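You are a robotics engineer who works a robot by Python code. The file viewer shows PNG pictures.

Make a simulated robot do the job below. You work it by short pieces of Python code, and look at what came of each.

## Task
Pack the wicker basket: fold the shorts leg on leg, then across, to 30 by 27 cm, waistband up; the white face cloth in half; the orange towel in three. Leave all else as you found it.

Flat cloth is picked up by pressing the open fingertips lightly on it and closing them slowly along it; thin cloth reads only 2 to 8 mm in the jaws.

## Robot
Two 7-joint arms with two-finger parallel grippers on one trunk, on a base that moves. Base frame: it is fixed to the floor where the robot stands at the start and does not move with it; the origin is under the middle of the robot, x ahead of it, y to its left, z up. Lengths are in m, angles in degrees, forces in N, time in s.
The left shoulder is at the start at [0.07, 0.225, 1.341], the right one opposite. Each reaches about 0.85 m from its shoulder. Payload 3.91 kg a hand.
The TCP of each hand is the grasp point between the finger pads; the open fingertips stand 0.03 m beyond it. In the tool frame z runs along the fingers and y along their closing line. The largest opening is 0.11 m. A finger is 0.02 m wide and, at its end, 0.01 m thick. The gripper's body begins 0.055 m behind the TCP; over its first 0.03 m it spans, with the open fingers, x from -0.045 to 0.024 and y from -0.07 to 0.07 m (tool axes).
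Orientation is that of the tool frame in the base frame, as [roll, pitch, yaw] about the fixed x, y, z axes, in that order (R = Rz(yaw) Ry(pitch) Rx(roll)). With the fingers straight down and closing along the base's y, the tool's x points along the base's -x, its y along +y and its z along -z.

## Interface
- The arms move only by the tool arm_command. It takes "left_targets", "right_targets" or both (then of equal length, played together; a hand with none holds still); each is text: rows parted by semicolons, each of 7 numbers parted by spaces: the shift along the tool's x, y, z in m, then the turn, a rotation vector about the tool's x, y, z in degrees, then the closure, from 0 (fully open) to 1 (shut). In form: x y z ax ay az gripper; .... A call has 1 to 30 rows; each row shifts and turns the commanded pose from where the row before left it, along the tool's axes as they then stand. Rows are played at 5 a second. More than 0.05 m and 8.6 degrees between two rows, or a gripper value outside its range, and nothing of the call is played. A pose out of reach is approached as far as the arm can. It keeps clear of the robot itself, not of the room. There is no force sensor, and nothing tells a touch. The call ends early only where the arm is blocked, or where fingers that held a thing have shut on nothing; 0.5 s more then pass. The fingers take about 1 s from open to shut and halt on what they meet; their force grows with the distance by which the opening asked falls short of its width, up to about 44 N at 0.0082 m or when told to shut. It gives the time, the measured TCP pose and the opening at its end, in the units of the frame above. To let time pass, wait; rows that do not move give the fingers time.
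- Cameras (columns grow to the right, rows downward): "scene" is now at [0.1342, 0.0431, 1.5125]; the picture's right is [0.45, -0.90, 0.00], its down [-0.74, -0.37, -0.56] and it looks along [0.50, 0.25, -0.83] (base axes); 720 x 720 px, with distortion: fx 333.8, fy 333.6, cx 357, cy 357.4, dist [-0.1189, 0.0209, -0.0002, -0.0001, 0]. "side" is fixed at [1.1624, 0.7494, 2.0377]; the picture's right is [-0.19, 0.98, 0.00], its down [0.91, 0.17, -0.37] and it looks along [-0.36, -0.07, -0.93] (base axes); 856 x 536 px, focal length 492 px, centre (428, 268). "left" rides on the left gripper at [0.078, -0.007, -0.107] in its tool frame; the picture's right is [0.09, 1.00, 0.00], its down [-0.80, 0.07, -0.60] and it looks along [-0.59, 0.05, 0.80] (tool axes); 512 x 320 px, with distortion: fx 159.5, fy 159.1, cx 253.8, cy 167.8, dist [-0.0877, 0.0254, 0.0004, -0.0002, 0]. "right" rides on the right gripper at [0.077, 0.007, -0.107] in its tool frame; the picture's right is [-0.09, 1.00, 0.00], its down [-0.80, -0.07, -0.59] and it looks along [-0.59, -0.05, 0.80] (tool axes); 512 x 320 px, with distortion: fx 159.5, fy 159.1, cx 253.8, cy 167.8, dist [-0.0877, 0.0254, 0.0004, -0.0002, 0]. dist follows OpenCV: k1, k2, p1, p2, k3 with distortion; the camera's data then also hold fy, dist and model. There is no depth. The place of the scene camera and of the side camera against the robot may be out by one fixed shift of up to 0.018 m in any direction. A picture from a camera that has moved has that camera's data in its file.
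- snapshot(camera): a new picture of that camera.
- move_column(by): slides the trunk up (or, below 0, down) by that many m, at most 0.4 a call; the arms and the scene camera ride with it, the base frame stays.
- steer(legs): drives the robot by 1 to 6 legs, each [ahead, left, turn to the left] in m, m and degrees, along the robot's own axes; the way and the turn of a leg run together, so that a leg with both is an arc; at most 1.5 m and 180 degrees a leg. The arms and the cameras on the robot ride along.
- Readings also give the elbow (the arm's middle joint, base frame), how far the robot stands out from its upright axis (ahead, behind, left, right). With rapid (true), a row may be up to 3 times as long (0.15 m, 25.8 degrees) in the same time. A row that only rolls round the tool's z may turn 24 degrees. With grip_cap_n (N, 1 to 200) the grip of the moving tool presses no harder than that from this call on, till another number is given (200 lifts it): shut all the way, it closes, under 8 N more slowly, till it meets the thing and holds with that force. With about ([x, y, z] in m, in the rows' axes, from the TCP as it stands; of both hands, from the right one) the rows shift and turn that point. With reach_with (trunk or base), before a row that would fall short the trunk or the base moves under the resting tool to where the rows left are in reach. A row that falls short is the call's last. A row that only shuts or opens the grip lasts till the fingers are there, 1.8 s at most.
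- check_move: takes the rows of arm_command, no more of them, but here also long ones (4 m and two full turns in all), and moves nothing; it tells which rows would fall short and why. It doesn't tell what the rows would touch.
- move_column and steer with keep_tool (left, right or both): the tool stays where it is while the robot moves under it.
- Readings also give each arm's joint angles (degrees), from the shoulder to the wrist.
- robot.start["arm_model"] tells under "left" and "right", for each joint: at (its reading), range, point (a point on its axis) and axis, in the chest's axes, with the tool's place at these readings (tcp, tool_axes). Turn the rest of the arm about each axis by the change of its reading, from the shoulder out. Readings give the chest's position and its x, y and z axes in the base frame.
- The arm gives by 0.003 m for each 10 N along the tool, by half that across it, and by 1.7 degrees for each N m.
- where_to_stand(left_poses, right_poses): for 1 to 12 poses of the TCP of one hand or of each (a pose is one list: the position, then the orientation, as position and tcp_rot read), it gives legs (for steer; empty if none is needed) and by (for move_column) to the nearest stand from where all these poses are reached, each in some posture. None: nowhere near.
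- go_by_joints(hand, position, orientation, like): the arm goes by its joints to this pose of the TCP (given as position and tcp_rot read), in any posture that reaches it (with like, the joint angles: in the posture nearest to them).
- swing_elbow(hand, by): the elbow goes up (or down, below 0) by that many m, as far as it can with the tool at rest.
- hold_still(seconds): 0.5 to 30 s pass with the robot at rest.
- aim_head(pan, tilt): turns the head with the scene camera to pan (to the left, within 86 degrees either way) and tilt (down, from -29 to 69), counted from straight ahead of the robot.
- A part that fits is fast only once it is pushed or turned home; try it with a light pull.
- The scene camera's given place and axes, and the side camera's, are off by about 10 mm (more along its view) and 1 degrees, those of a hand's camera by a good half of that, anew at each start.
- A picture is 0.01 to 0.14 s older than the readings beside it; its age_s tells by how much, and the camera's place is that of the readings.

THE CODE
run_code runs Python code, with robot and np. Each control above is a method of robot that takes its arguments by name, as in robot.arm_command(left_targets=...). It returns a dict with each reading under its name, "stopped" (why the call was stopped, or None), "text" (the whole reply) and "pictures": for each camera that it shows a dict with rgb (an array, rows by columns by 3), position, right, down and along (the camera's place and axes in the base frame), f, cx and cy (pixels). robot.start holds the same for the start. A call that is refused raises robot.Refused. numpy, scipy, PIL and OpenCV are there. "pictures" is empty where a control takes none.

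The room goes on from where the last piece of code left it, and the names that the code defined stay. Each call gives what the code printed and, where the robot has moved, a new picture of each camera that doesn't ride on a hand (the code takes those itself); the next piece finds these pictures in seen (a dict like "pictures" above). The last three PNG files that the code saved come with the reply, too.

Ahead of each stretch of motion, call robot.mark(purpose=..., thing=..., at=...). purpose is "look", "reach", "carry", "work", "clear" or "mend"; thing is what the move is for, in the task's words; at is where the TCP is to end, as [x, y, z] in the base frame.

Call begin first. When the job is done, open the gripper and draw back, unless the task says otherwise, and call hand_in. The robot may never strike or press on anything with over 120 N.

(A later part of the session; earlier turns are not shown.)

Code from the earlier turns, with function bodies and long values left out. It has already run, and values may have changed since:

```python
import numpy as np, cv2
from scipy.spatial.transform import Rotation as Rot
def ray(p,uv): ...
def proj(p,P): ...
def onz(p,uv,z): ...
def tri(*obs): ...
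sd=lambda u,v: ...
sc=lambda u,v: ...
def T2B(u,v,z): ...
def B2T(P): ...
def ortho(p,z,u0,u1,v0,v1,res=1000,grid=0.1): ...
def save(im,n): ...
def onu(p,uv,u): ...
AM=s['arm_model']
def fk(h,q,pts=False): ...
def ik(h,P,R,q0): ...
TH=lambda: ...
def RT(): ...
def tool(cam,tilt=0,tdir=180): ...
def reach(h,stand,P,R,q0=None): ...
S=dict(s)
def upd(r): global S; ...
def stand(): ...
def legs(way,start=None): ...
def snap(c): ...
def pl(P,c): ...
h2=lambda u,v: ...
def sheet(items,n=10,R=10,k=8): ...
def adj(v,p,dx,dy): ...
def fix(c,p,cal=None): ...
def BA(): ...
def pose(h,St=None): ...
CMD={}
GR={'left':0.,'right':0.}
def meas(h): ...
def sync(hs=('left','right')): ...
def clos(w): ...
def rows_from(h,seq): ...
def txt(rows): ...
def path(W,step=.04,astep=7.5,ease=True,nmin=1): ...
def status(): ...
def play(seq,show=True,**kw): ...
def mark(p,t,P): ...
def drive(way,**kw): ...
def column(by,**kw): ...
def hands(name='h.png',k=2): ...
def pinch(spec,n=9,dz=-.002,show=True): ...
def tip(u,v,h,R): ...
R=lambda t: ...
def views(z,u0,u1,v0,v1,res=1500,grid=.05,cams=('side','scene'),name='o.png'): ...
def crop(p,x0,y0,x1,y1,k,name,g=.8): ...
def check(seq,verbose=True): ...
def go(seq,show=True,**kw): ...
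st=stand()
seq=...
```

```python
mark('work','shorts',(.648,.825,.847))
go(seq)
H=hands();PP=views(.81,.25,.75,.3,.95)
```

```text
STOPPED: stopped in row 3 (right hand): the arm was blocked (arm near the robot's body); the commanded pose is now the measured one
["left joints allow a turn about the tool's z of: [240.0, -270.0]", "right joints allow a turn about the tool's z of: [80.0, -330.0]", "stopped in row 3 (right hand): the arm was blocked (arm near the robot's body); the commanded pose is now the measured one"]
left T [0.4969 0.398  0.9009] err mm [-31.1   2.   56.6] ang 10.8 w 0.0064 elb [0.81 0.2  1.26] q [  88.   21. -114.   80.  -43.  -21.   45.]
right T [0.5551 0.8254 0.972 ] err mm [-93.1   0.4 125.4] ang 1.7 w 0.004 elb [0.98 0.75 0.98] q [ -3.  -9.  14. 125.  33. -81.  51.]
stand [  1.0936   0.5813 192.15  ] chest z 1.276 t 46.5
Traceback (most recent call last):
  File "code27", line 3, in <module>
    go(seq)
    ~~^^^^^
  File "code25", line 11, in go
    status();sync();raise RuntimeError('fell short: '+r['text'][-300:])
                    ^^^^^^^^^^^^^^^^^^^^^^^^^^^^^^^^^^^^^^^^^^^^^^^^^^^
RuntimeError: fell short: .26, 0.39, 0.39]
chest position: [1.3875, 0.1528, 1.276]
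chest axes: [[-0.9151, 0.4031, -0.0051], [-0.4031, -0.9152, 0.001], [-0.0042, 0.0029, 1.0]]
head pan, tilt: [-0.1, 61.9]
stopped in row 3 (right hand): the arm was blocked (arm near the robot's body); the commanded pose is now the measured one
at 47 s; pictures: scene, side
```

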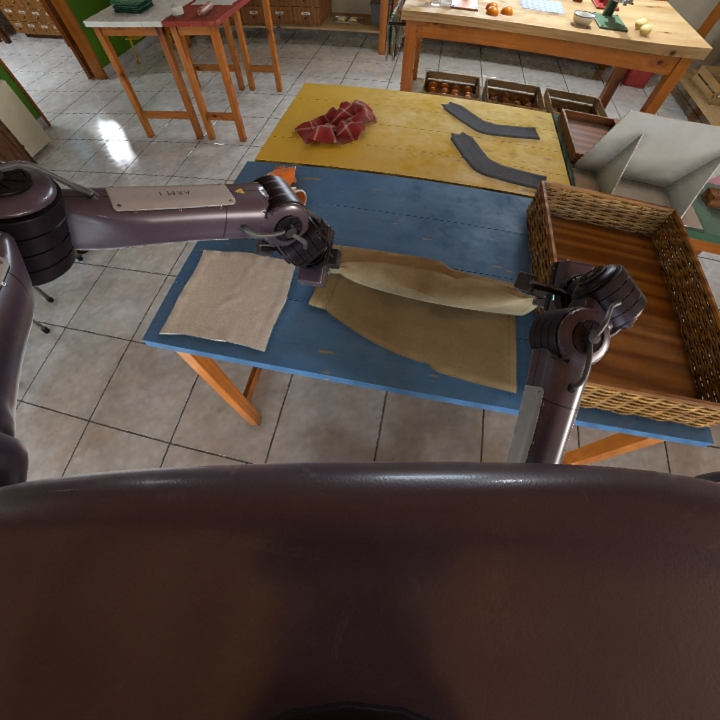

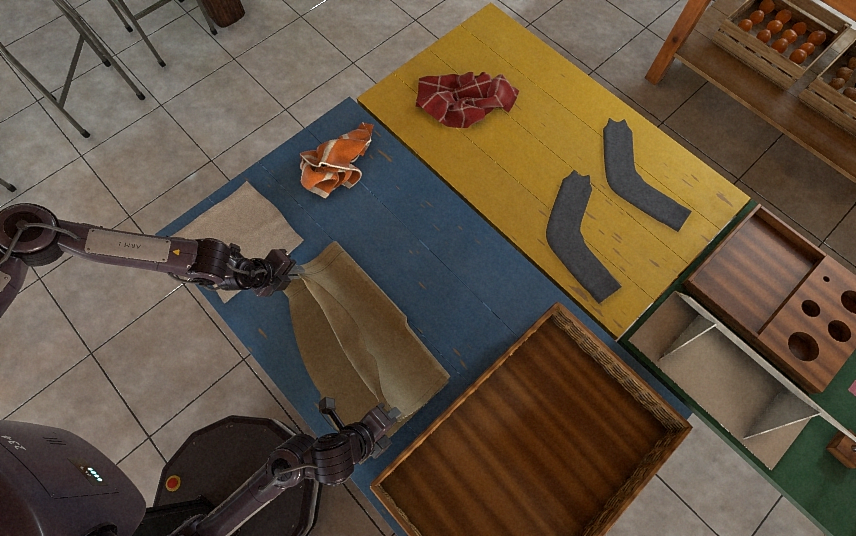

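```python
mark('mend','shorts',CMD['right'][0])
r=upd(robot.swing_elbow(hand='right',by=.07));print(r['text'][-200:]);sync();status()
seq=path({'right':[tip(.585,.825,.105,R(35)),tip(.618,.825,.06,R(37)),tip(.631,.825,.022,R(40))],
          'left':[tip(.494,.396,.058,R(35)),tip(.503,.396,.04,R(40)),tip(.508,.396,.022,R(42))]},step=.028)
check(seq)
```

```text
.5]
stands out: [0.65, 0.26, 0.39, 0.39]
chest position: [1.3882, 0.1516, 1.2763]
chest axes: [[-0.9152, 0.403, -0.0042], [-0.403, -0.9152, 0.0003], [-0.0037, 0.002, 1.0]]
head pan, tilt: [-0.1, 61.9]
left T [0.4981 0.3976 0.9018] err mm [0. 0. 0.] ang 0.0 w 0.0064 elb [0.81 0.2  1.26] q [  88.   21. -114.   80.  -43.  -21.   45.]
right T [0.5564 0.8251 0.9725] err mm [0. 0. 0.] ang 0.0 w 0.004 elb [0.94 0.74 0.98] q [  5.  -9.  11. 121.  72. -80.  14.]
stand [  1.0937   0.5812 192.15  ] chest z 1.2763 t 48.2
7 rows: every row is in reach
at 48 s; pictures: scene, side
```

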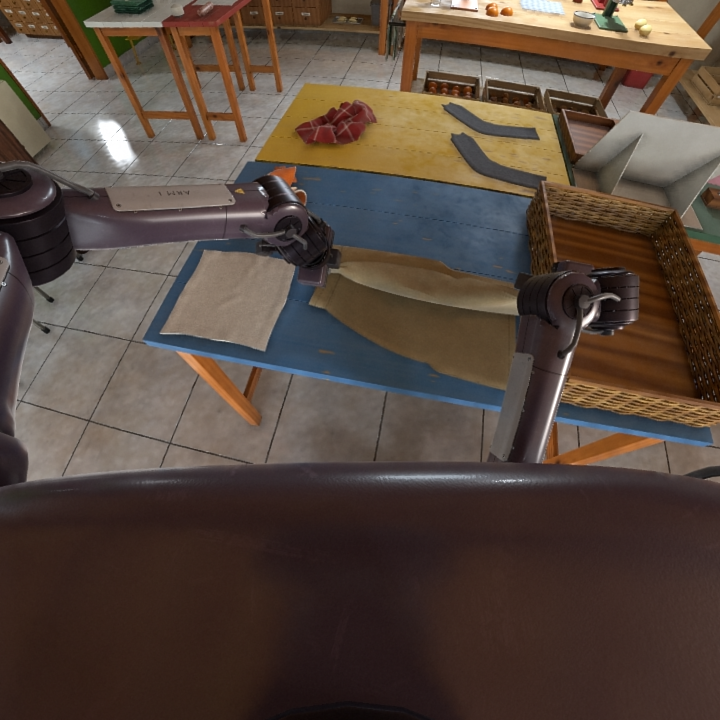

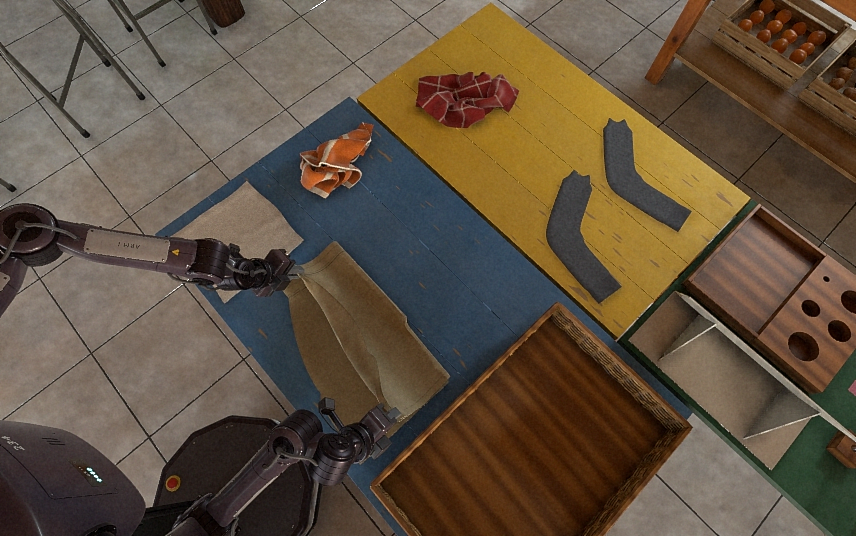

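```python
def cur_stand(): 
    st=stand();return (st[0],st[1],st[2],S['chest position'][2])
def simq(h,L,st=None,q=None,every=1):
    st=st or cur_stand();q=np.array(S[h+'_joint angles']) if q is None else np.array(q,float)
    for i,(P,Rm,g) in enumerate(L):
        q,e,a=reach(h,st,P,Rm,q)
        if i%every==0 or i==len(L)-1:
            el=fk(h,q,True)[2][3];Rz=Rot.from_euler('z',st[2],degrees=True).as_matrix()
            print('  ',np.round(P,3),np.round(q),'e %.3f %.1f'%(e,a),'elb',np.round(Rz@el+[st[0],st[1],st[3]],2))
    return q
for t,d in((35,180),(35,160),(35,150),(30,140)):
    print(t,d);Rm=tool(-90,t,d)
    simq('right',[tip(.585,.825,.105,Rm),tip(.618,.825,.06,Rm),tip(.631,.825,.022,Rm),tip(.68,.825,.05,Rm)],q=[-3,-9,14,125,33,-81,51])
```

```text
35 180
   [0.602 0.825 0.93 ] [-11. -20.  21. 127.  18. -75.  54.] e 0.000 0.0 elb [1.03 0.7  0.99]
   [0.635 0.825 0.885] [-21. -20.  26. 127. -12. -65.  80.] e 0.000 0.0 elb [1.08 0.72 1.  ]
   [0.648 0.825 0.847] [-25. -20.  26. 123. -13. -58.  81.] e 0.000 0.0 elb [1.1  0.72 1.01]
   [0.697 0.825 0.875] [-36. -20.  26. 133. -22. -57.  92.] e 0.000 0.0 elb [1.15 0.73 1.03]
35 160
   [0.601 0.819 0.93 ] [-14.  22. -11. 124.  53. -79.  68.] e 0.000 0.0 elb [1.  0.9 1. ]
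   [0.634 0.819 0.885] [-24.  12.  -6. 124.  43. -67.  70.] e 0.000 0.0 elb [1.07 0.87 1.  ]
   [0.647 0.819 0.847] [-28.   8.  -3. 121.  35. -60.  75.] e 0.000 0.0 elb [1.09 0.85 1.  ]
   [0.696 0.819 0.875] [-38.  10.  -7. 131.  43. -60.  71.] e 0.000 0.0 elb [1.13 0.87 1.03]
35 150
   [0.6   0.816 0.93 ] [ -9.  40. -22. 123.  44. -87.  93.] e 0.000 0.0 elb [0.96 0.98 1.04]
   [0.633 0.816 0.885] [-16.  40. -25. 122.  47. -79.  95.] e 0.000 0.0 elb [0.99 0.98 1.05]
   [0.646 0.816 0.847] [-20.  37. -25. 119.  46. -72.  97.] e 0.000 0.0 elb [1.01 0.97 1.04]
   [0.695 0.816 0.875] [-17.  56. -41. 129.  57. -78. 107.] e 0.000 0.0 elb [0.97 1.03 1.1 ]
30 140
   [0.596 0.815 0.931] [ -5.  38. -19. 120.  33. -97.  98.] e 0.000 0.0 elb [0.94 0.96 1.03]
   [0.629 0.815 0.886] [-12.  39. -22. 121.  36. -89. 102.] e 0.000 0.0 elb [0.97 0.98 1.04]
   [0.642 0.815 0.848] [-15.  38. -25. 117.  37. -83. 103.] e 0.000 0.0 elb [0.98 0.97 1.04]
   [0.691 0.815 0.876] [-20.  50. -30. 128.  40. -87. 112.] e 0.000 0.0 elb [0.98 1.02 1.08]
at 48 s; pictures: none, as the robot has not moved
```

```python
Rm=tool(-90,36,161)
seq=path({'right':[tip(.565,.825,.128,tool(-90,36,164)),tip(.618,.825,.06,Rm),tip(.631,.825,.022,Rm)],
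          'left':[tip(.49,.396,.066,R(34)),tip(.503,.396,.04,R(40)),tip(.508,.396,.022,R(42))]},step=.028,astep=6)
mark('work','shorts',(.648,.82,.847))
go(seq)
H=hands();PP=views(.81,.25,.75,.3,.95)
```

```text
["left joints allow a turn about the tool's z of: [230.0, -270.0]", "right joints allow a turn about the tool's z of: [0.0, -360.0]"]
left T [0.5279 0.3957 0.8443] err mm [-0.2 -0.3  0. ] ang 0.2 w 0.0064 elb [0.82 0.19 1.22] q [  82.   24. -123.   86.  -22.  -36.   39.]
right T [0.6478 0.8193 0.847 ] err mm [ 0.1 -0.   0.7] ang 0.4 w 0.004 elb [1.11 0.79 1.  ] q [-29.  -5.   2. 122.  32. -55.  64.]
stand [  1.0937   0.5812 192.15  ] chest z 1.2755 t 51.8
at 53 s; pictures: scene, side, h.png, o.png
```

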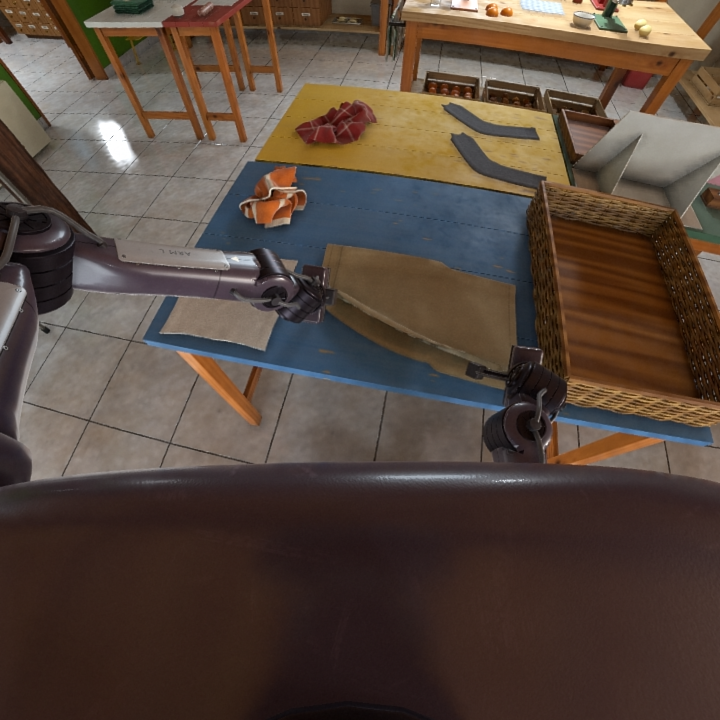

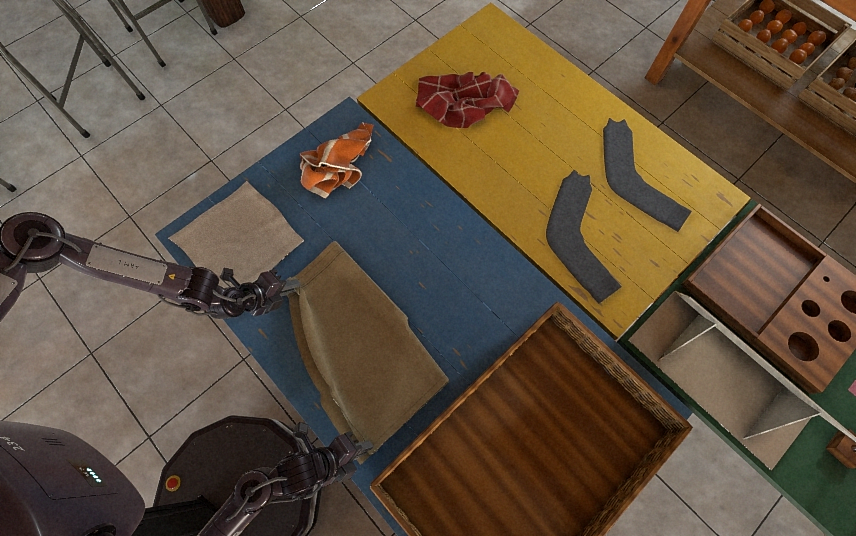

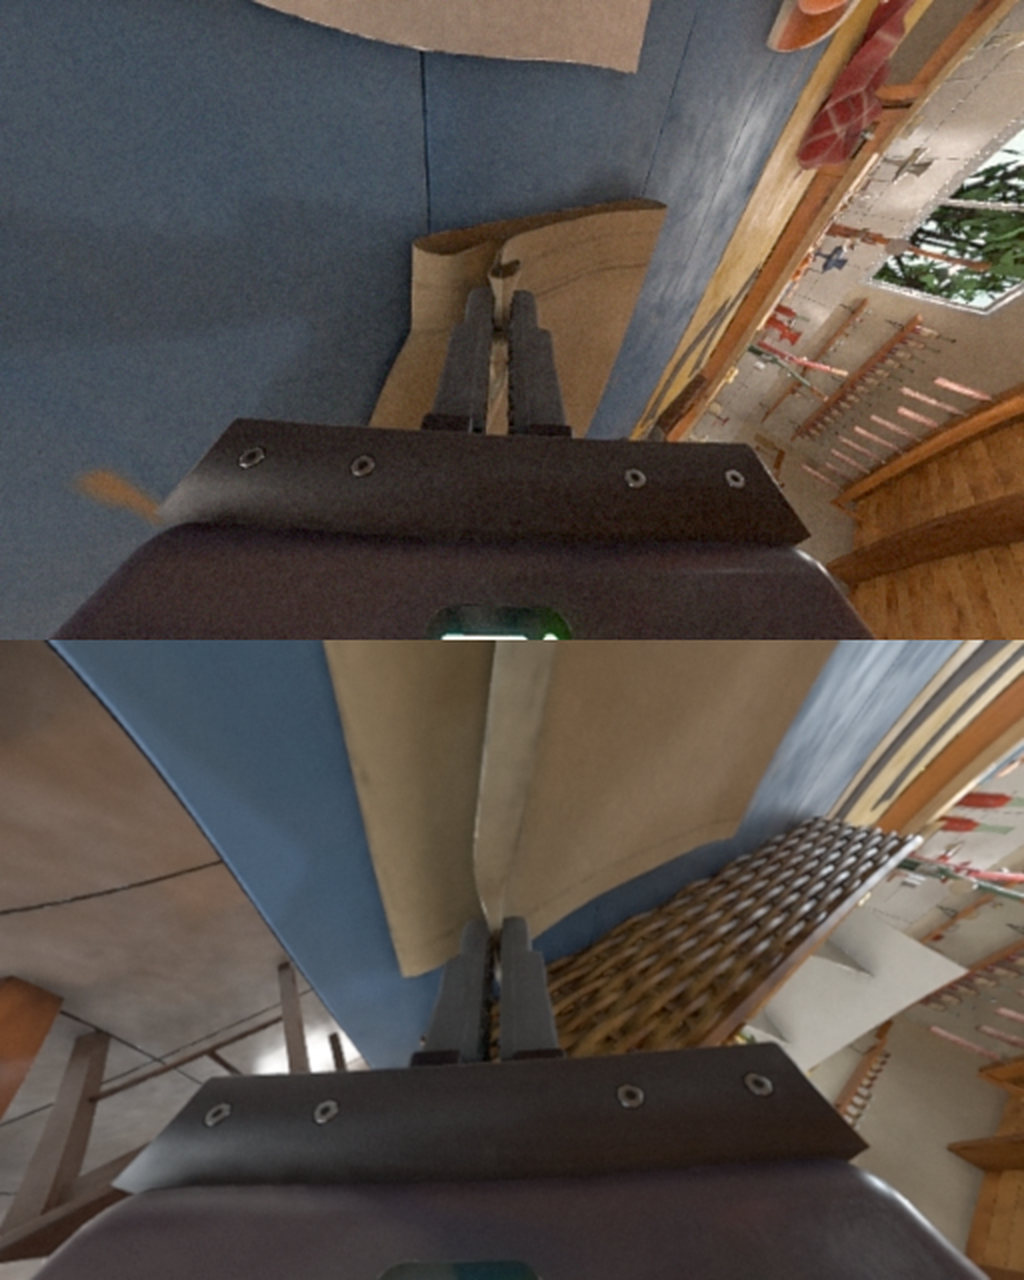

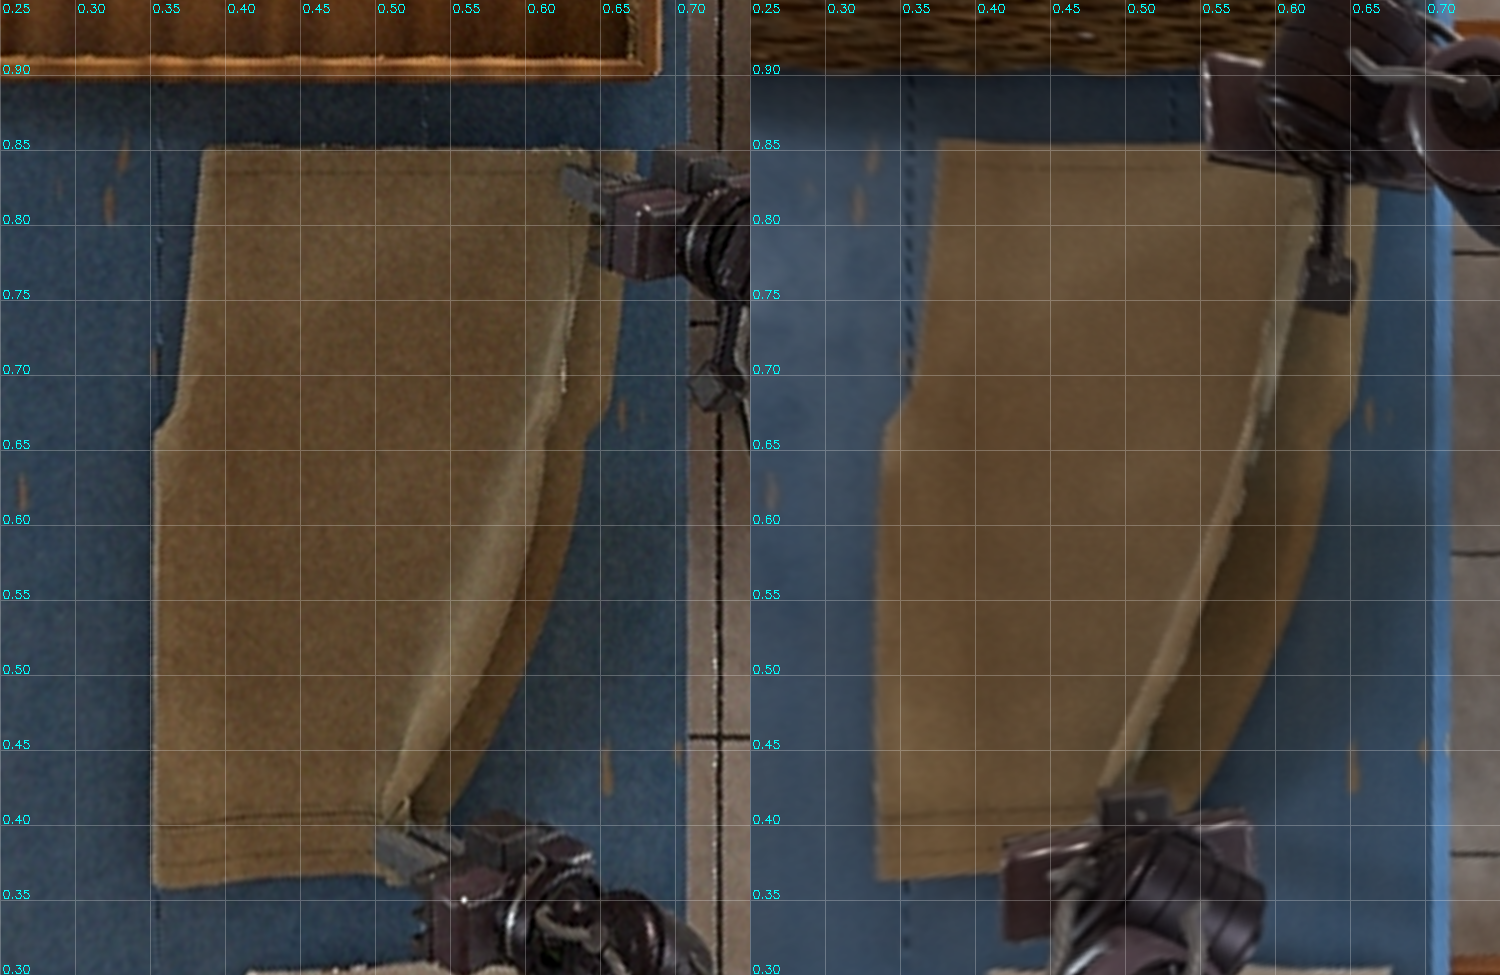

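```python
def off(h,d,R=None,g=None): return (CMD[h][0]+np.array(d),R,g)
def join(*seqs):
    return {h:sum([q[h] for q in seqs],[]) for h in seqs[0]}
def after(seq,W,**kw):
    """path that goes on from the end of seq"""
    sv=dict(CMD),dict(GR)
    for h,q in seq.items(): CMD[h]=q[-1][:2];GR[h]=q[-1][2]
    try: s2=path(W,**kw)
    finally: CMD.update(sv[0]);GR.update(sv[1])
    return join(seq,s2)
g=clos(.04)
s1={h:[(CMD[h][0]+np.array(d),CMD[h][1],gg) for d,gg in (((0,0,0),clos(.015)),((0,0,.001),clos(.028)),((.001,0,.004),g),((.006,0,.010),g))] for h in CMD}
seq=after(s1,{'right':[off('right',(.03,-.003,.035)),off('right',(.035,-.03,.12),tool(-75,18,160))],'left':[off('left',(.03,0,.035)),off('left',(.10,.01,.11),tool(-55,15,180))]},step=.035)
mark('clear','shorts',seq['right'][-1][0])
go(seq)
PP=views(.81,.25,.75,.3,.95)
```

```text
["left joints allow a turn about the tool's z of: [280.0, -80.0]", "right joints allow a turn about the tool's z of: [110.0, -50.0]"]
left T [0.6279 0.4055 0.9537] err mm [-0.2 -0.5 -0.6] ang 0.2 w 0.0396 elb [0.84 0.16 1.26] q [ 87.  31. -99. 102. -73. -18.  93.]
right T [0.6828 0.7888 0.9658] err mm [ 0.1 -0.5 -0.5] ang 0.4 w 0.04 elb [0.96 0.99 1.06] q [ -11.   44.  -22.  138.   63. -108.   65.]
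stand [  1.0937   0.5812 192.15  ] chest z 1.2762 t 56.7
at 57 s; pictures: scene, side, o.png
```

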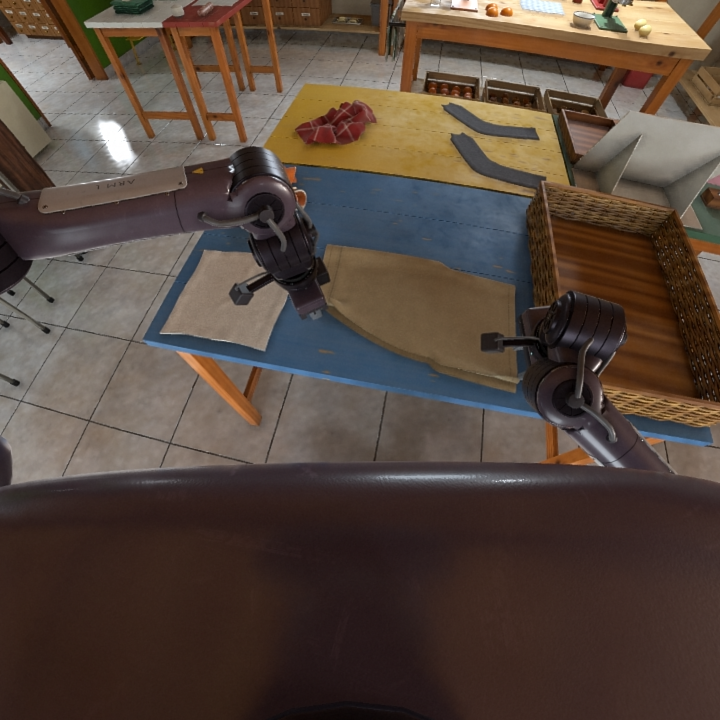

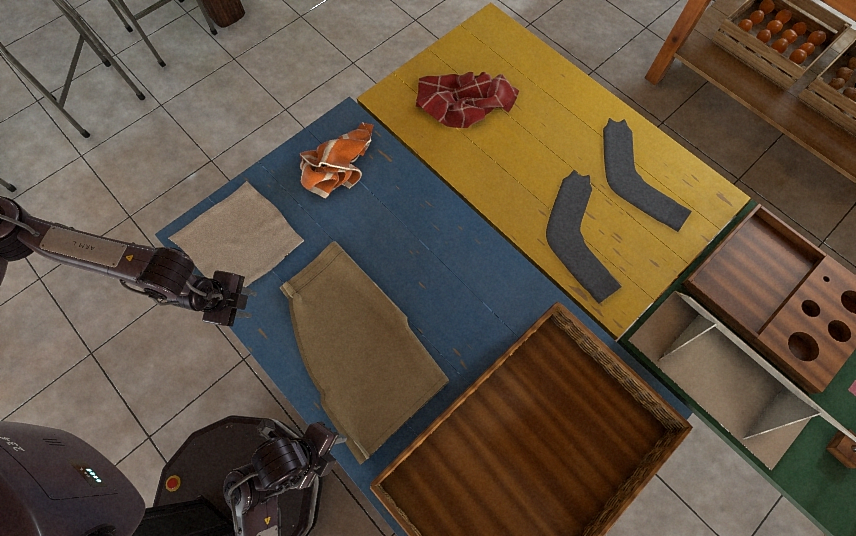

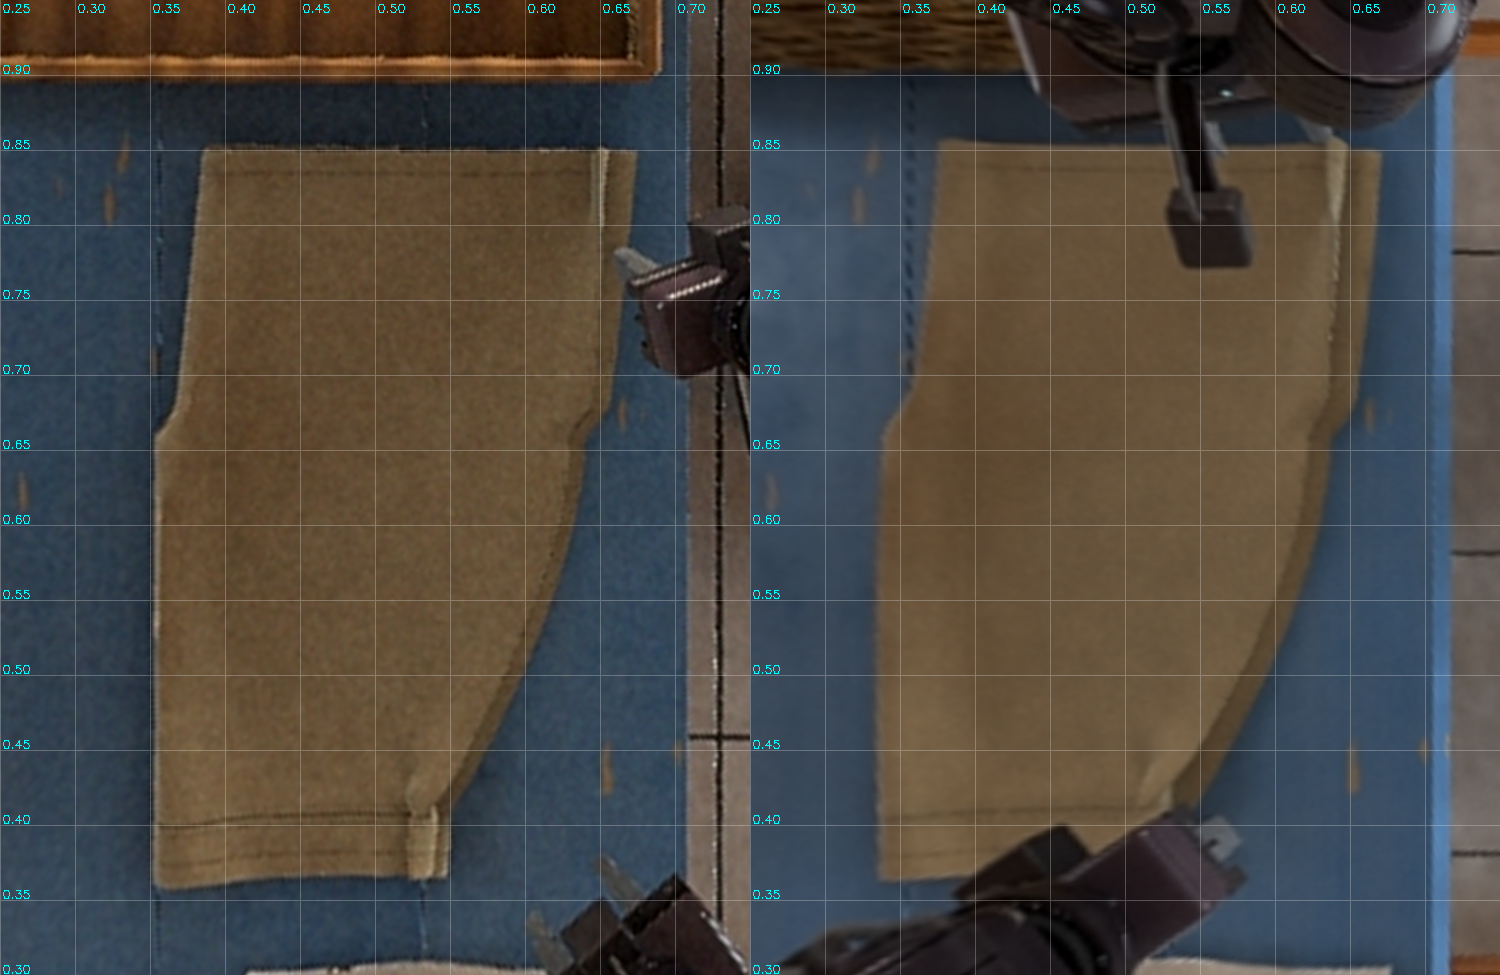

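```python
from matplotlib.path import Path as MP
```

```text
Traceback (most recent call last):
  File "code32", line 2, in <module>
    from matplotlib.path import Path as MP
ModuleNotFoundError: No module named 'matplotlib'
at 57 s; pictures: none, as the robot has not moved
```

```python
poly=np.array([(.352,.368),(.352,.66),(.368,.68),(.385,.852),(.673,.852),(.657,.685),(.641,.655),(.628,.58),(.60,.50),(.548,.408),(.546,.368)])
uu,vv=np.meshgrid(np.arange(.3,.7,.003),np.arange(.3,.9,.003));G=np.c_[uu.ravel(),vv.ravel()]
G=G[[cv2.pointPolygonTest(poly.astype(np.float32),(float(a),float(b)),False)>=0 for a,b in G]]
def sizes(Q):
    r=cv2.minAreaRect((Q*1000).astype(np.float32));w,v=np.linalg.eigh(np.cov(Q.T));e=np.ptp(Q@v,axis=0)
    return 'minrect %s ang %.0f pca %s axes %s'%(np.round(sorted(r[1],reverse=True)),r[2],np.round(e[::-1]*1000),np.round(np.ptp(Q,axis=0)*1000))
print('half',sizes(G))
for vf in(.61,.595,.585,.575):
  for a in(0,-3,-5,-8):
    n=np.array([-np.sin(np.radians(a)),np.cos(np.radians(a))]);d=(G-[.49,vf])@n
    Q=G+np.outer(np.maximum(np.abs(d),.006)-d,n)
    print(vf,a,sizes(Q))
```

```text
half minrect [511. 299.] ang 85 pca [547. 303.] axes [318. 483.]
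0.61 0 minrect [318. 236.] ang 0 pca [326. 245.] axes [318. 236.]
0.61 -3 minrect [308. 245.] ang 87 pca [321. 258.] axes [318. 255.]
0.61 -5 minrect [301. 251.] ang 85 pca [319. 268.] axes [318. 267.]
0.61 -8 minrect [296. 259.] ang 82 pca [319. 284.] axes [318. 283.]
0.595 0 minrect [318. 251.] ang 0 pca [367. 300.] axes [318. 251.]
0.595 -3 minrect [308. 260.] ang 87 pca [363. 304.] axes [318. 258.]
0.595 -5 minrect [301. 266.] ang 85 pca [361. 308.] axes [318. 263.]
0.595 -8 minrect [296. 274.] ang 82 pca [358. 313.] axes [318. 270.]
0.585 0 minrect [318. 261.] ang 90 pca [392. 331.] axes [318. 261.]
0.585 -3 minrect [308. 270.] ang 87 pca [390. 339.] axes [318. 268.]
0.585 -5 minrect [301. 276.] ang 85 pca [389. 344.] axes [318. 273.]
0.585 -8 minrect [296. 284.] ang 82 pca [388. 351.] axes [318. 280.]
0.575 0 minrect [318. 271.] ang 90 pca [412. 355.] axes [318. 271.]
0.575 -3 minrect [308. 280.] ang 87 pca [410. 362.] axes [318. 278.]
0.575 -5 minrect [301. 286.] ang 85 pca [409. 366.] axes [318. 283.]
0.575 -8 minrect [296. 294.] ang 82 pca [406. 372.] axes [318. 289.]
at 57 s; pictures: none, as the robot has not moved
```

```python
def sols(h,st,P,Rm,n=25,seed=0):
    rng=np.random.default_rng(seed);rg=np.array(AM[h]['range']);out=[]
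    for i in range(n):
        q,e,a=reach(h,st,P,Rm,rg[:,0]+(rg[:,1]-rg[:,0])*(.1+.8*rng.random(7)))
        if e<.001 and a<.3:
            el=fk(h,q,True)[2][3];Rz=Rot.from_euler('z',st[2],degrees=True).as_matrix()
            out.append((np.min(np.minimum(q-rg[:,0],rg[:,1]-q)),q,Rz@el+[st[0],st[1],st[3]]))
    out.sort(key=lambda x:-x[0]);return out
stA=(.88,.88,222,1.36)
for m,q,el in sols('right',stA,[.378,.61,.833],tool(-5))[:8]: print(round(m),np.round(q),np.round(el,2))
print()
for m,q,el in sols('left',stA,[.595,.591,.833],tool(-5))[:6]: print(round(m),np.round(q),np.round(el,2))
```

```text
27 [ 37.   6. -24.  44. -57. -67. 118.] [0.52 0.89 1.13]
26 [ 38.   7. -26.  43. -58. -65. 120.] [0.51 0.89 1.14]
24 [ 29.   1. -13.  52. -37. -78.  94.] [0.56 0.9  1.11]
23 [ 27.   0. -12.  54. -31. -79.  88.] [0.56 0.9  1.1 ]
18 [ 47.  10. -46.  38. -66. -48. 137.] [0.49 0.88 1.17]
14 [ 25.  -9.  -8.  54.  28. -80.  31.] [0.61 0.87 1.1 ]
10 [ 62.  11. -91.  39. -65. -12. 162.] [0.46 0.86 1.22]
9 [ 29. -14.  -3.  49.  46. -75.  12.] [0.61 0.84 1.11]

20 [  77.    6. -127.   79.  -50.   -6.  118.] [0.77 0.47 1.28]
19 [  2.  -4. -34.  83.  26. -87. -39.] [0.94 0.67 1.06]
17 [  79.    4. -130.   80.  -48.   -4.  121.] [0.77 0.47 1.29]
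14 [ 52.  15. -88.  74. -70. -32.  95.] [0.84 0.47 1.18]
10 [ 43.  15. -74.  72. -74. -42.  88.] [0.86 0.49 1.15]
9 [ 40.  14. -69.  72. -75. -46.  85.] [0.87 0.5  1.14]
at 57 s; pictures: none, as the robot has not moved
```

```python
for m,q,el in sols('right',stA,[.378,.61,.833],tool(175))[:8]: print(round(m),np.round(q),np.round(el,2))
qR=[88,5,-125,45,-60,15,30];qL=[77,6,-127,79,-50,-6,118]
def tp(u,v,z,Rm): return (np.array([u,v,z])-.03*Rm[:,2],Rm,None)
for h,q,p0,cam in(('right',qR,(.378,.61),175),('left',qL,(.595,.591),-5)):
    print(h,'pinch/lift')
    q=simq(h,[tp(*p0,z,tool(cam)) for z in(.80,.9,1.0,1.1,1.15)],stA,q)
    stB=(.93,.93,170,1.44);v={'right':1.228,'left':1.011}[h];c2=cam-85
    print(h,'lay')
    q=simq(h,[tp(.40,v,1.22,tool(c2)),tp(.38,v,1.15,tool(c2)),tp(.39,v,1.05,tool(c2)),tp(.5,v,.95,tool(c2,10,180)),tp(.63,v,.85,tool(c2,15,180))],stB,q)
```

```text
25 [ 29.   2. -13.  51. -39. -77. -84.] [0.55 0.9  1.11]
24 [ 28.   1. -12.  53. -34. -78. -89.] [0.56 0.9  1.11]
23 [  66.   10. -104.   41.  -61.   -2.  -10.] [0.45 0.85 1.24]
21 [  25.   -2.  -10.   56.  -18.  -81. -105.] [0.58 0.9  1.1 ]
21 [  25.   -2.  -10.   56.  -15.  -81. -108.] [0.58 0.9  1.1 ]
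19 [ 45.  10. -43.  38. -65. -51. -45.] [0.49 0.88 1.16]
17 [ 56.  11. -74.  37. -67. -25. -27.] [0.46 0.86 1.2 ]
17 [ 51.  11. -58.  37. -67. -39. -36.] [0.48 0.87 1.18]
right pinch/lift
   [0.378 0.61  0.83 ] [  76.    6. -134.   48.  -46.   17.   11.] e 0.000 0.0 elb [0.45 0.82 1.28]
   [0.378 0.61  0.93 ] [  89.   15. -127.   66.  -56.   13.   13.] e 0.000 0.0 elb [0.42 0.85 1.35]
   [0.378 0.61  1.03 ] [ 101.   19. -123.   76.  -64.   17.   15.] e 0.000 0.0 elb [0.41 0.88 1.41]
   [0.378 0.61  1.13 ] [ 112.   21. -119.   80.  -73.   24.   14.] e 0.000 0.0 elb [0.42 0.89 1.46]
   [0.378 0.61  1.18 ] [ 117.   20. -118.   79.  -78.   28.   12.] e 0.000 0.0 elb [0.43 0.9  1.48]
right lay
   [0.4   1.228 1.25 ] [ 114.   27. -118.   74.  -80.   25.   34.] e 0.000 0.0 elb [0.67 1.33 1.54]
   [0.38  1.228 1.18 ] [ 106.   23. -120.   67.  -73.   23.   34.] e 0.000 0.0 elb [0.65 1.31 1.51]
   [0.39  1.228 1.08 ] [  95.   23. -122.   66.  -64.   16.   35.] e 0.000 0.0 elb [0.64 1.31 1.46]
   [0.505 1.228 0.98 ] [  88.   41. -127.   96.  -44.  -12.   42.] e 0.000 0.0 elb [0.71 1.39 1.42]
   [0.638 1.228 0.879] [  74.   48. -140.  104.  -16.  -32.   32.] e 0.000 0.0 elb [0.75 1.41 1.37]
left pinch/lift
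   [0.595 0.591 0.83 ] [  76.    6. -127.   78.  -50.   -6.  118.] e 0.000 0.0 elb [0.77 0.47 1.28]
   [0.595 0.591 0.93 ] [  88.   11. -121.   94.  -59.   -3.  125.] e 0.000 0.0 elb [0.79 0.44 1.34]
   [0.595 0.591 1.03 ] [  99.   16. -113.  104.  -68.    4.  130.] e 0.000 0.0 elb [0.81 0.43 1.4 ]
   [0.595 0.591 1.13 ] [ 109.   19. -105.  108.  -76.   15.  132.] e 0.000 0.0 elb [0.83 0.43 1.45]
   [0.595 0.591 1.18 ] [ 114.   19. -101.  108.  -80.   21.  131.] e 0.000 0.0 elb [0.84 0.43 1.48]
left lay
   [0.4   1.011 1.25 ] [ 117.    4. -120.   75.  -71.   34.   79.] e 0.000 0.0 elb [0.56 0.77 1.57]
   [0.38  1.011 1.18 ] [ 109.    2. -124.   69.  -65.   30.   78.] e 0.000 0.0 elb [0.54 0.78 1.53]
   [0.39  1.011 1.08 ] [  98.   -0. -127.   66.  -58.   22.   80.] e 0.000 0.0 elb [0.53 0.79 1.47]
   [0.505 1.011 0.98 ] [  89.   -1. -130.   87.  -51.   -8.   98.] e 0.000 0.0 elb [0.53 0.79 1.43]
   [0.638 1.011 0.879] [  71.  -12. -137.   85.  -51.  -30.  111.] e 0.000 0.0 elb [0.57 0.84 1.33]
at 57 s; pictures: none, as the robot has not moved
```

```python
def rel(P,Rm,stT,stN=None):
    """pose that rides to (P,Rm) when the robot goes from its stand to stT"""
    stN=stN or cur_stand();Rz=Rot.from_euler('z',stN[2]-stT[2],degrees=True).as_matrix()
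    return Rz@(np.array(P)-[stT[0],stT[1],stT[3]])+[stN[0],stN[1],stN[3]],Rz@Rm
def byjoints(h,P,Rm,like):
    r=upd(robot.go_by_joints(hand=h,position=T2B(*P).tolist(),orientation=Rot.from_matrix(RT()@Rm).as_euler('xyz',degrees=True).tolist(),like=[float(x) for x in like]));sync();return r
mark('reach','shorts',(.378,.61,.83))
column(.085)
P,Rm=rel([.378,.61,1.03],tool(175),stA);print(P)
q,e,a=reach('right',cur_stand(),P,Rm,np.array([101,19,-123,76,-64,17,15.]));print(q,e)
r=byjoints('right',P,Rm,q);print(r['text'][-150:]);status()
```

```text
[0.5239 0.5969 1.0304]
[ 101.1695   19.278  -122.9233   76.3649  -63.9445   16.9695   14.9095] 1.7630476025617475e-08
osition: [1.3868, 0.1517, 1.3616]
chest axes: [[-0.9152, 0.403, -0.0049], [-0.403, -0.9152, 0.0], [-0.0045, 0.0019, 1.0]]
head pan, tilt: [-0.1, 61.9]
left T [0.6272 0.4047 1.0386] err mm [0. 0. 0.] ang 0.0 w 0.0396 elb [0.84 0.16 1.35] q [ 87.  31. -99. 103. -73. -18.  93.]
right T [0.5246 0.5963 1.0297] err mm [0. 0. 0.] ang 0.0 w 0.04 elb [0.68 0.82 1.4 ] q [ 101.   21. -121.   78.  -65.   15.   15.]
stand [  1.0937   0.5812 192.15  ] chest z 1.3616 t 63.5
at 63 s; pictures: scene, side
```

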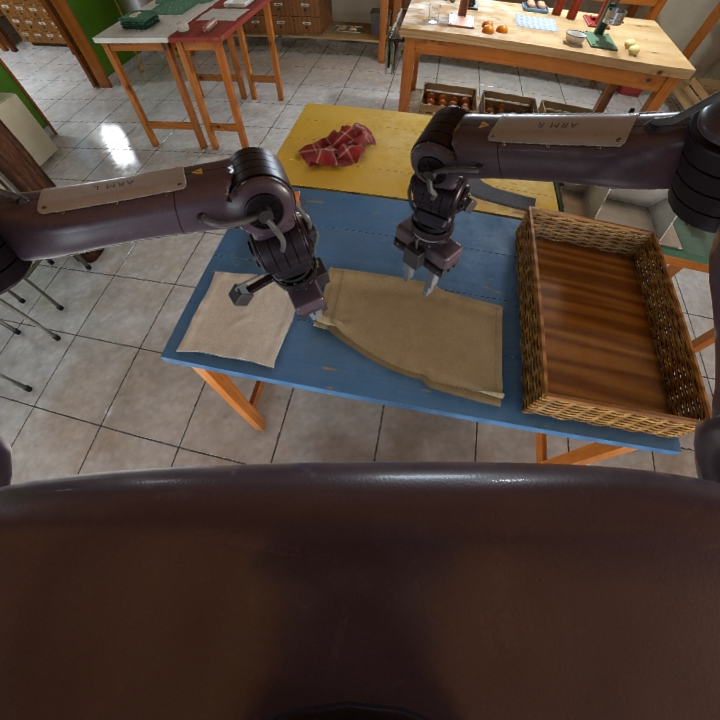

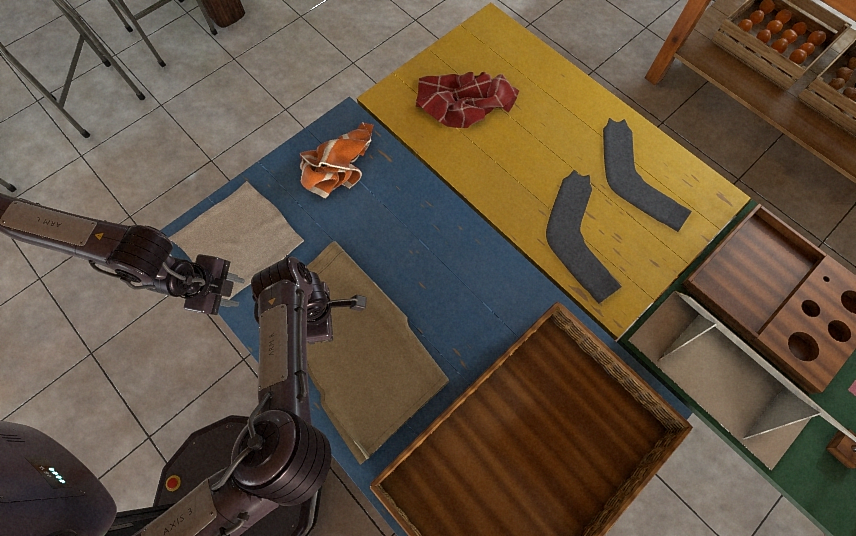

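```python
drive([(.88,.88,222)])
g=clos(.06)
seq=path({'right':[((.379,.61,.93),tool(175),g),((.379,.61,.865),None,g)],'left':[((.59,.585,.93),tool(-8),g),((.594,.591,.865),tool(-5),g)]})
go(seq)
H=hands()
save(np.hstack([ortho(fix('left',H['left']),.81,.45,.7,.47,.72,3000,.05),ortho(fix('right',H['right']),.81,.25,.5,.47,.72,3000,.05)]),'o.png')
```

```text
drive [   0.8828    0.8843 -138.45  ] []
["left joints allow a turn about the tool's z of: [310.0, -70.0]", "right joints allow a turn about the tool's z of: [330.0, -190.0]"]
left T [0.5921 0.5932 0.8645] err mm [-1.9  2.2 -0.5] ang 0.3 w 0.06 elb [0.8  0.45 1.25] q [  70.   13. -110.   83.  -64.  -16.  113.]
right T [0.3773 0.6112 0.8648] err mm [-1.7  1.2 -0.2] ang 0.2 w 0.06 elb [0.44 0.85 1.3 ] q [  79.   12. -124.   56.  -53.   10.    7.]
stand [   0.8824    0.8847 -138.55  ] chest z 1.3611 t 68.1
at 68 s; pictures: scene, side, h.png, o.png
```

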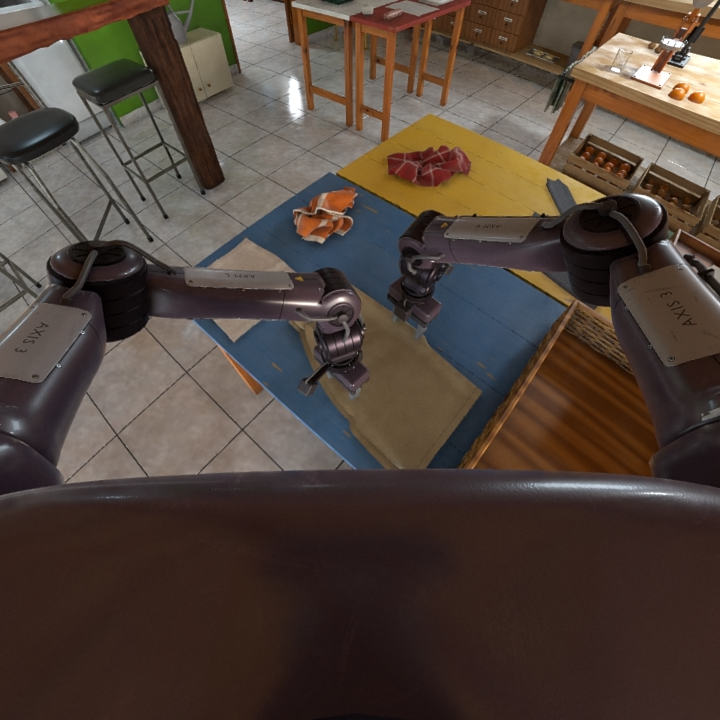

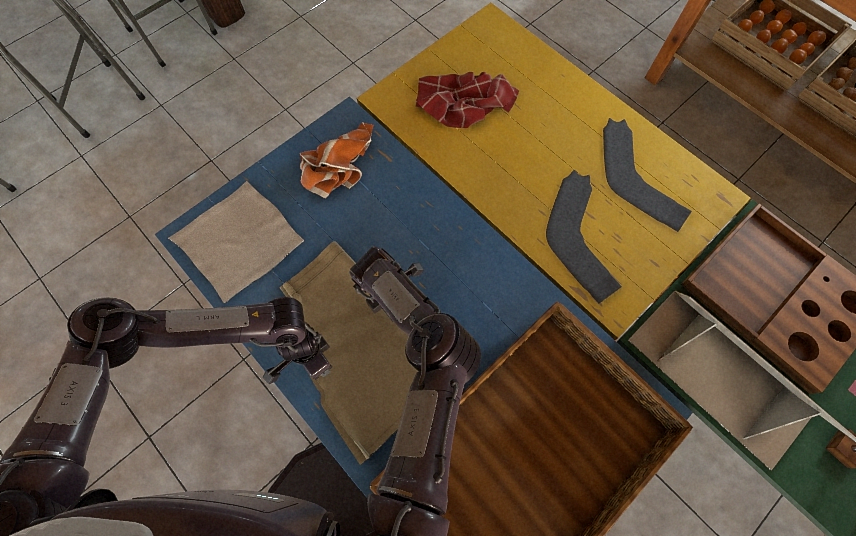

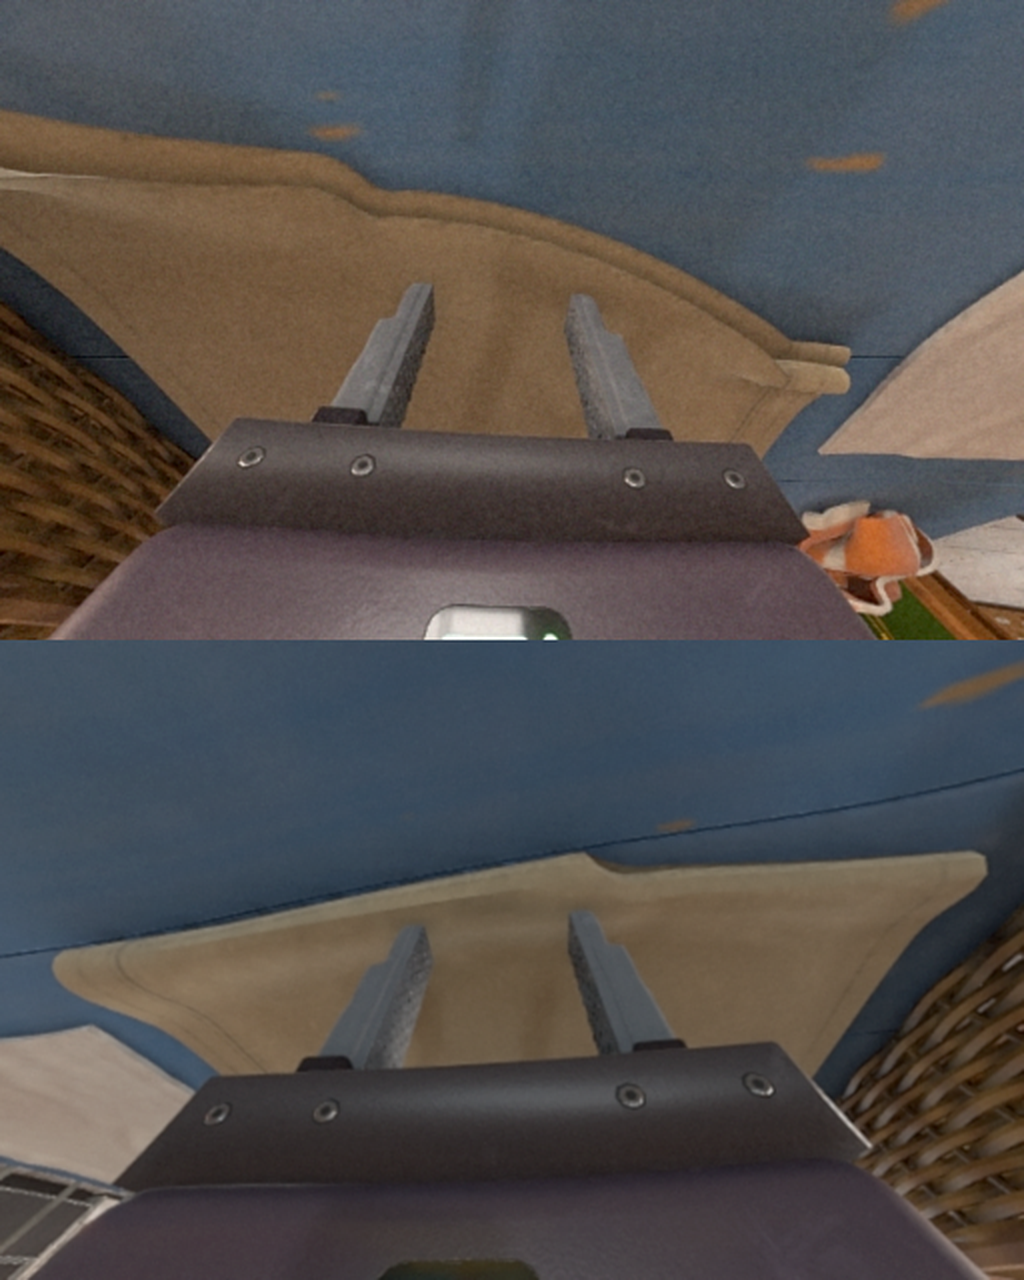

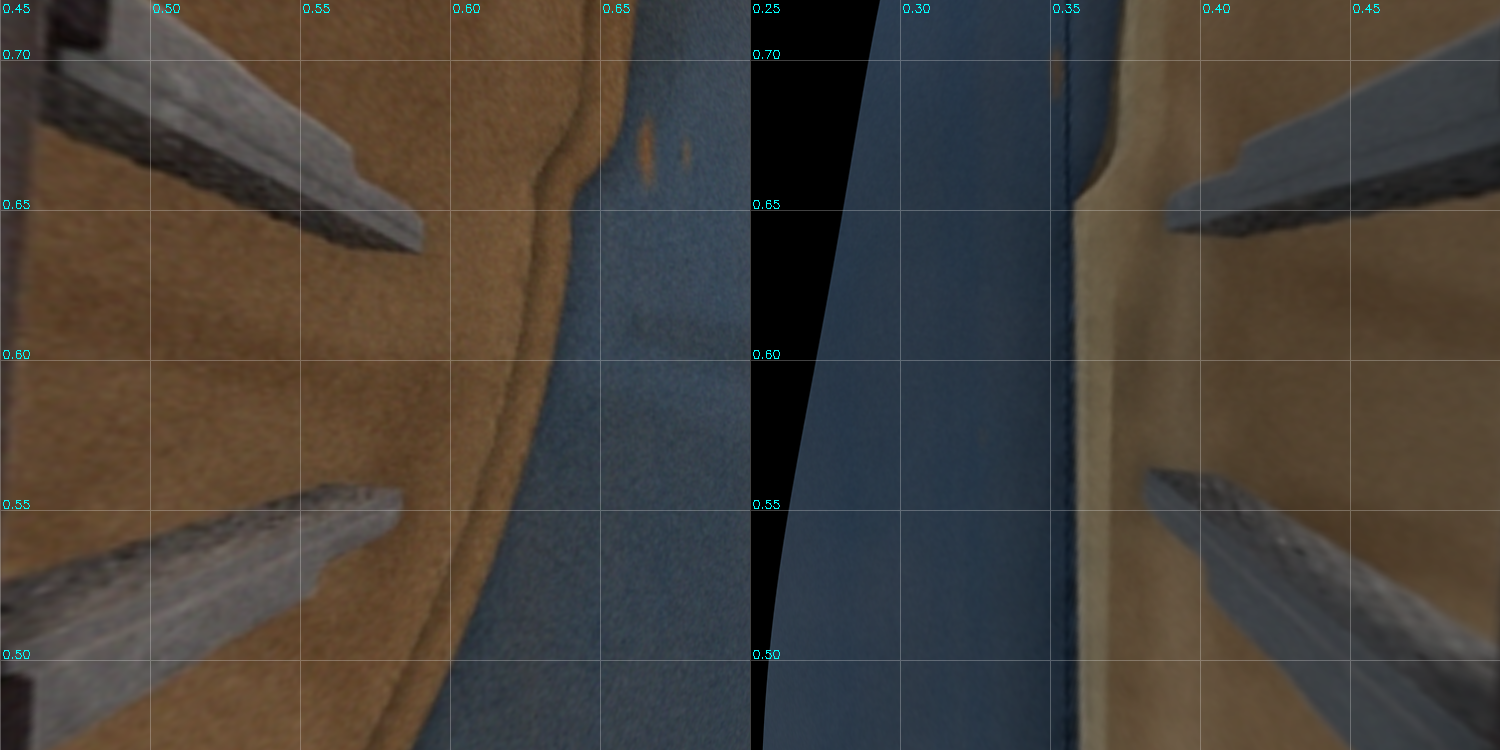

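```python
seq=path({'right':[((.380,.609,.845),None,None),((.380,.609,.829),None,None)],'left':[((.594,.590,.845),None,None),((.594,.590,.829),None,None)]},step=.01)
go(seq)
mark('work','shorts',(.38,.609,.83))
pinch({'left':(0,0),'right':(0,0)},n=11,dz=0)
H=hands()
```

```text
["left joints allow a turn about the tool's z of: [300.0, -230.0]", "right joints allow a turn about the tool's z of: [320.0, -190.0]"]
left T [0.5914 0.592  0.8342] err mm [-2.6  2.   5.2] ang 0.2 w 0.06 elb [0.8  0.46 1.24] q [  68.   11. -112.   77.  -59.  -16.  110.]
right T [0.378  0.6093 0.8347] err mm [-2.   0.3  5.7] ang 0.3 w 0.06 elb [0.45 0.83 1.27] q [  74.    7. -126.   47.  -51.   12.    5.]
stand [   0.8824    0.8847 -138.55  ] chest z 1.362 t 69.5
["left joints allow a turn about the tool's z of: [300.0, -230.0]", "right joints allow a turn about the tool's z of: [320.0, -190.0]"]
left T [0.5904 0.5926 0.8344] err mm [-3.6  2.6  5.4] ang 0.4 w 0.0108 elb [0.8  0.46 1.24] q [  68.   11. -112.   77.  -59.  -16.  109.]
right T [0.3782 0.6086 0.835 ] err mm [-1.8 -0.4  6. ] ang 0.1 w 0.0088 elb [0.45 0.83 1.27] q [  74.    7. -126.   46.  -51.   12.    5.]
stand [   0.8824    0.8847 -138.55  ] chest z 1.3615 t 79.1
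at 79 s; pictures: scene, side, h.png
```

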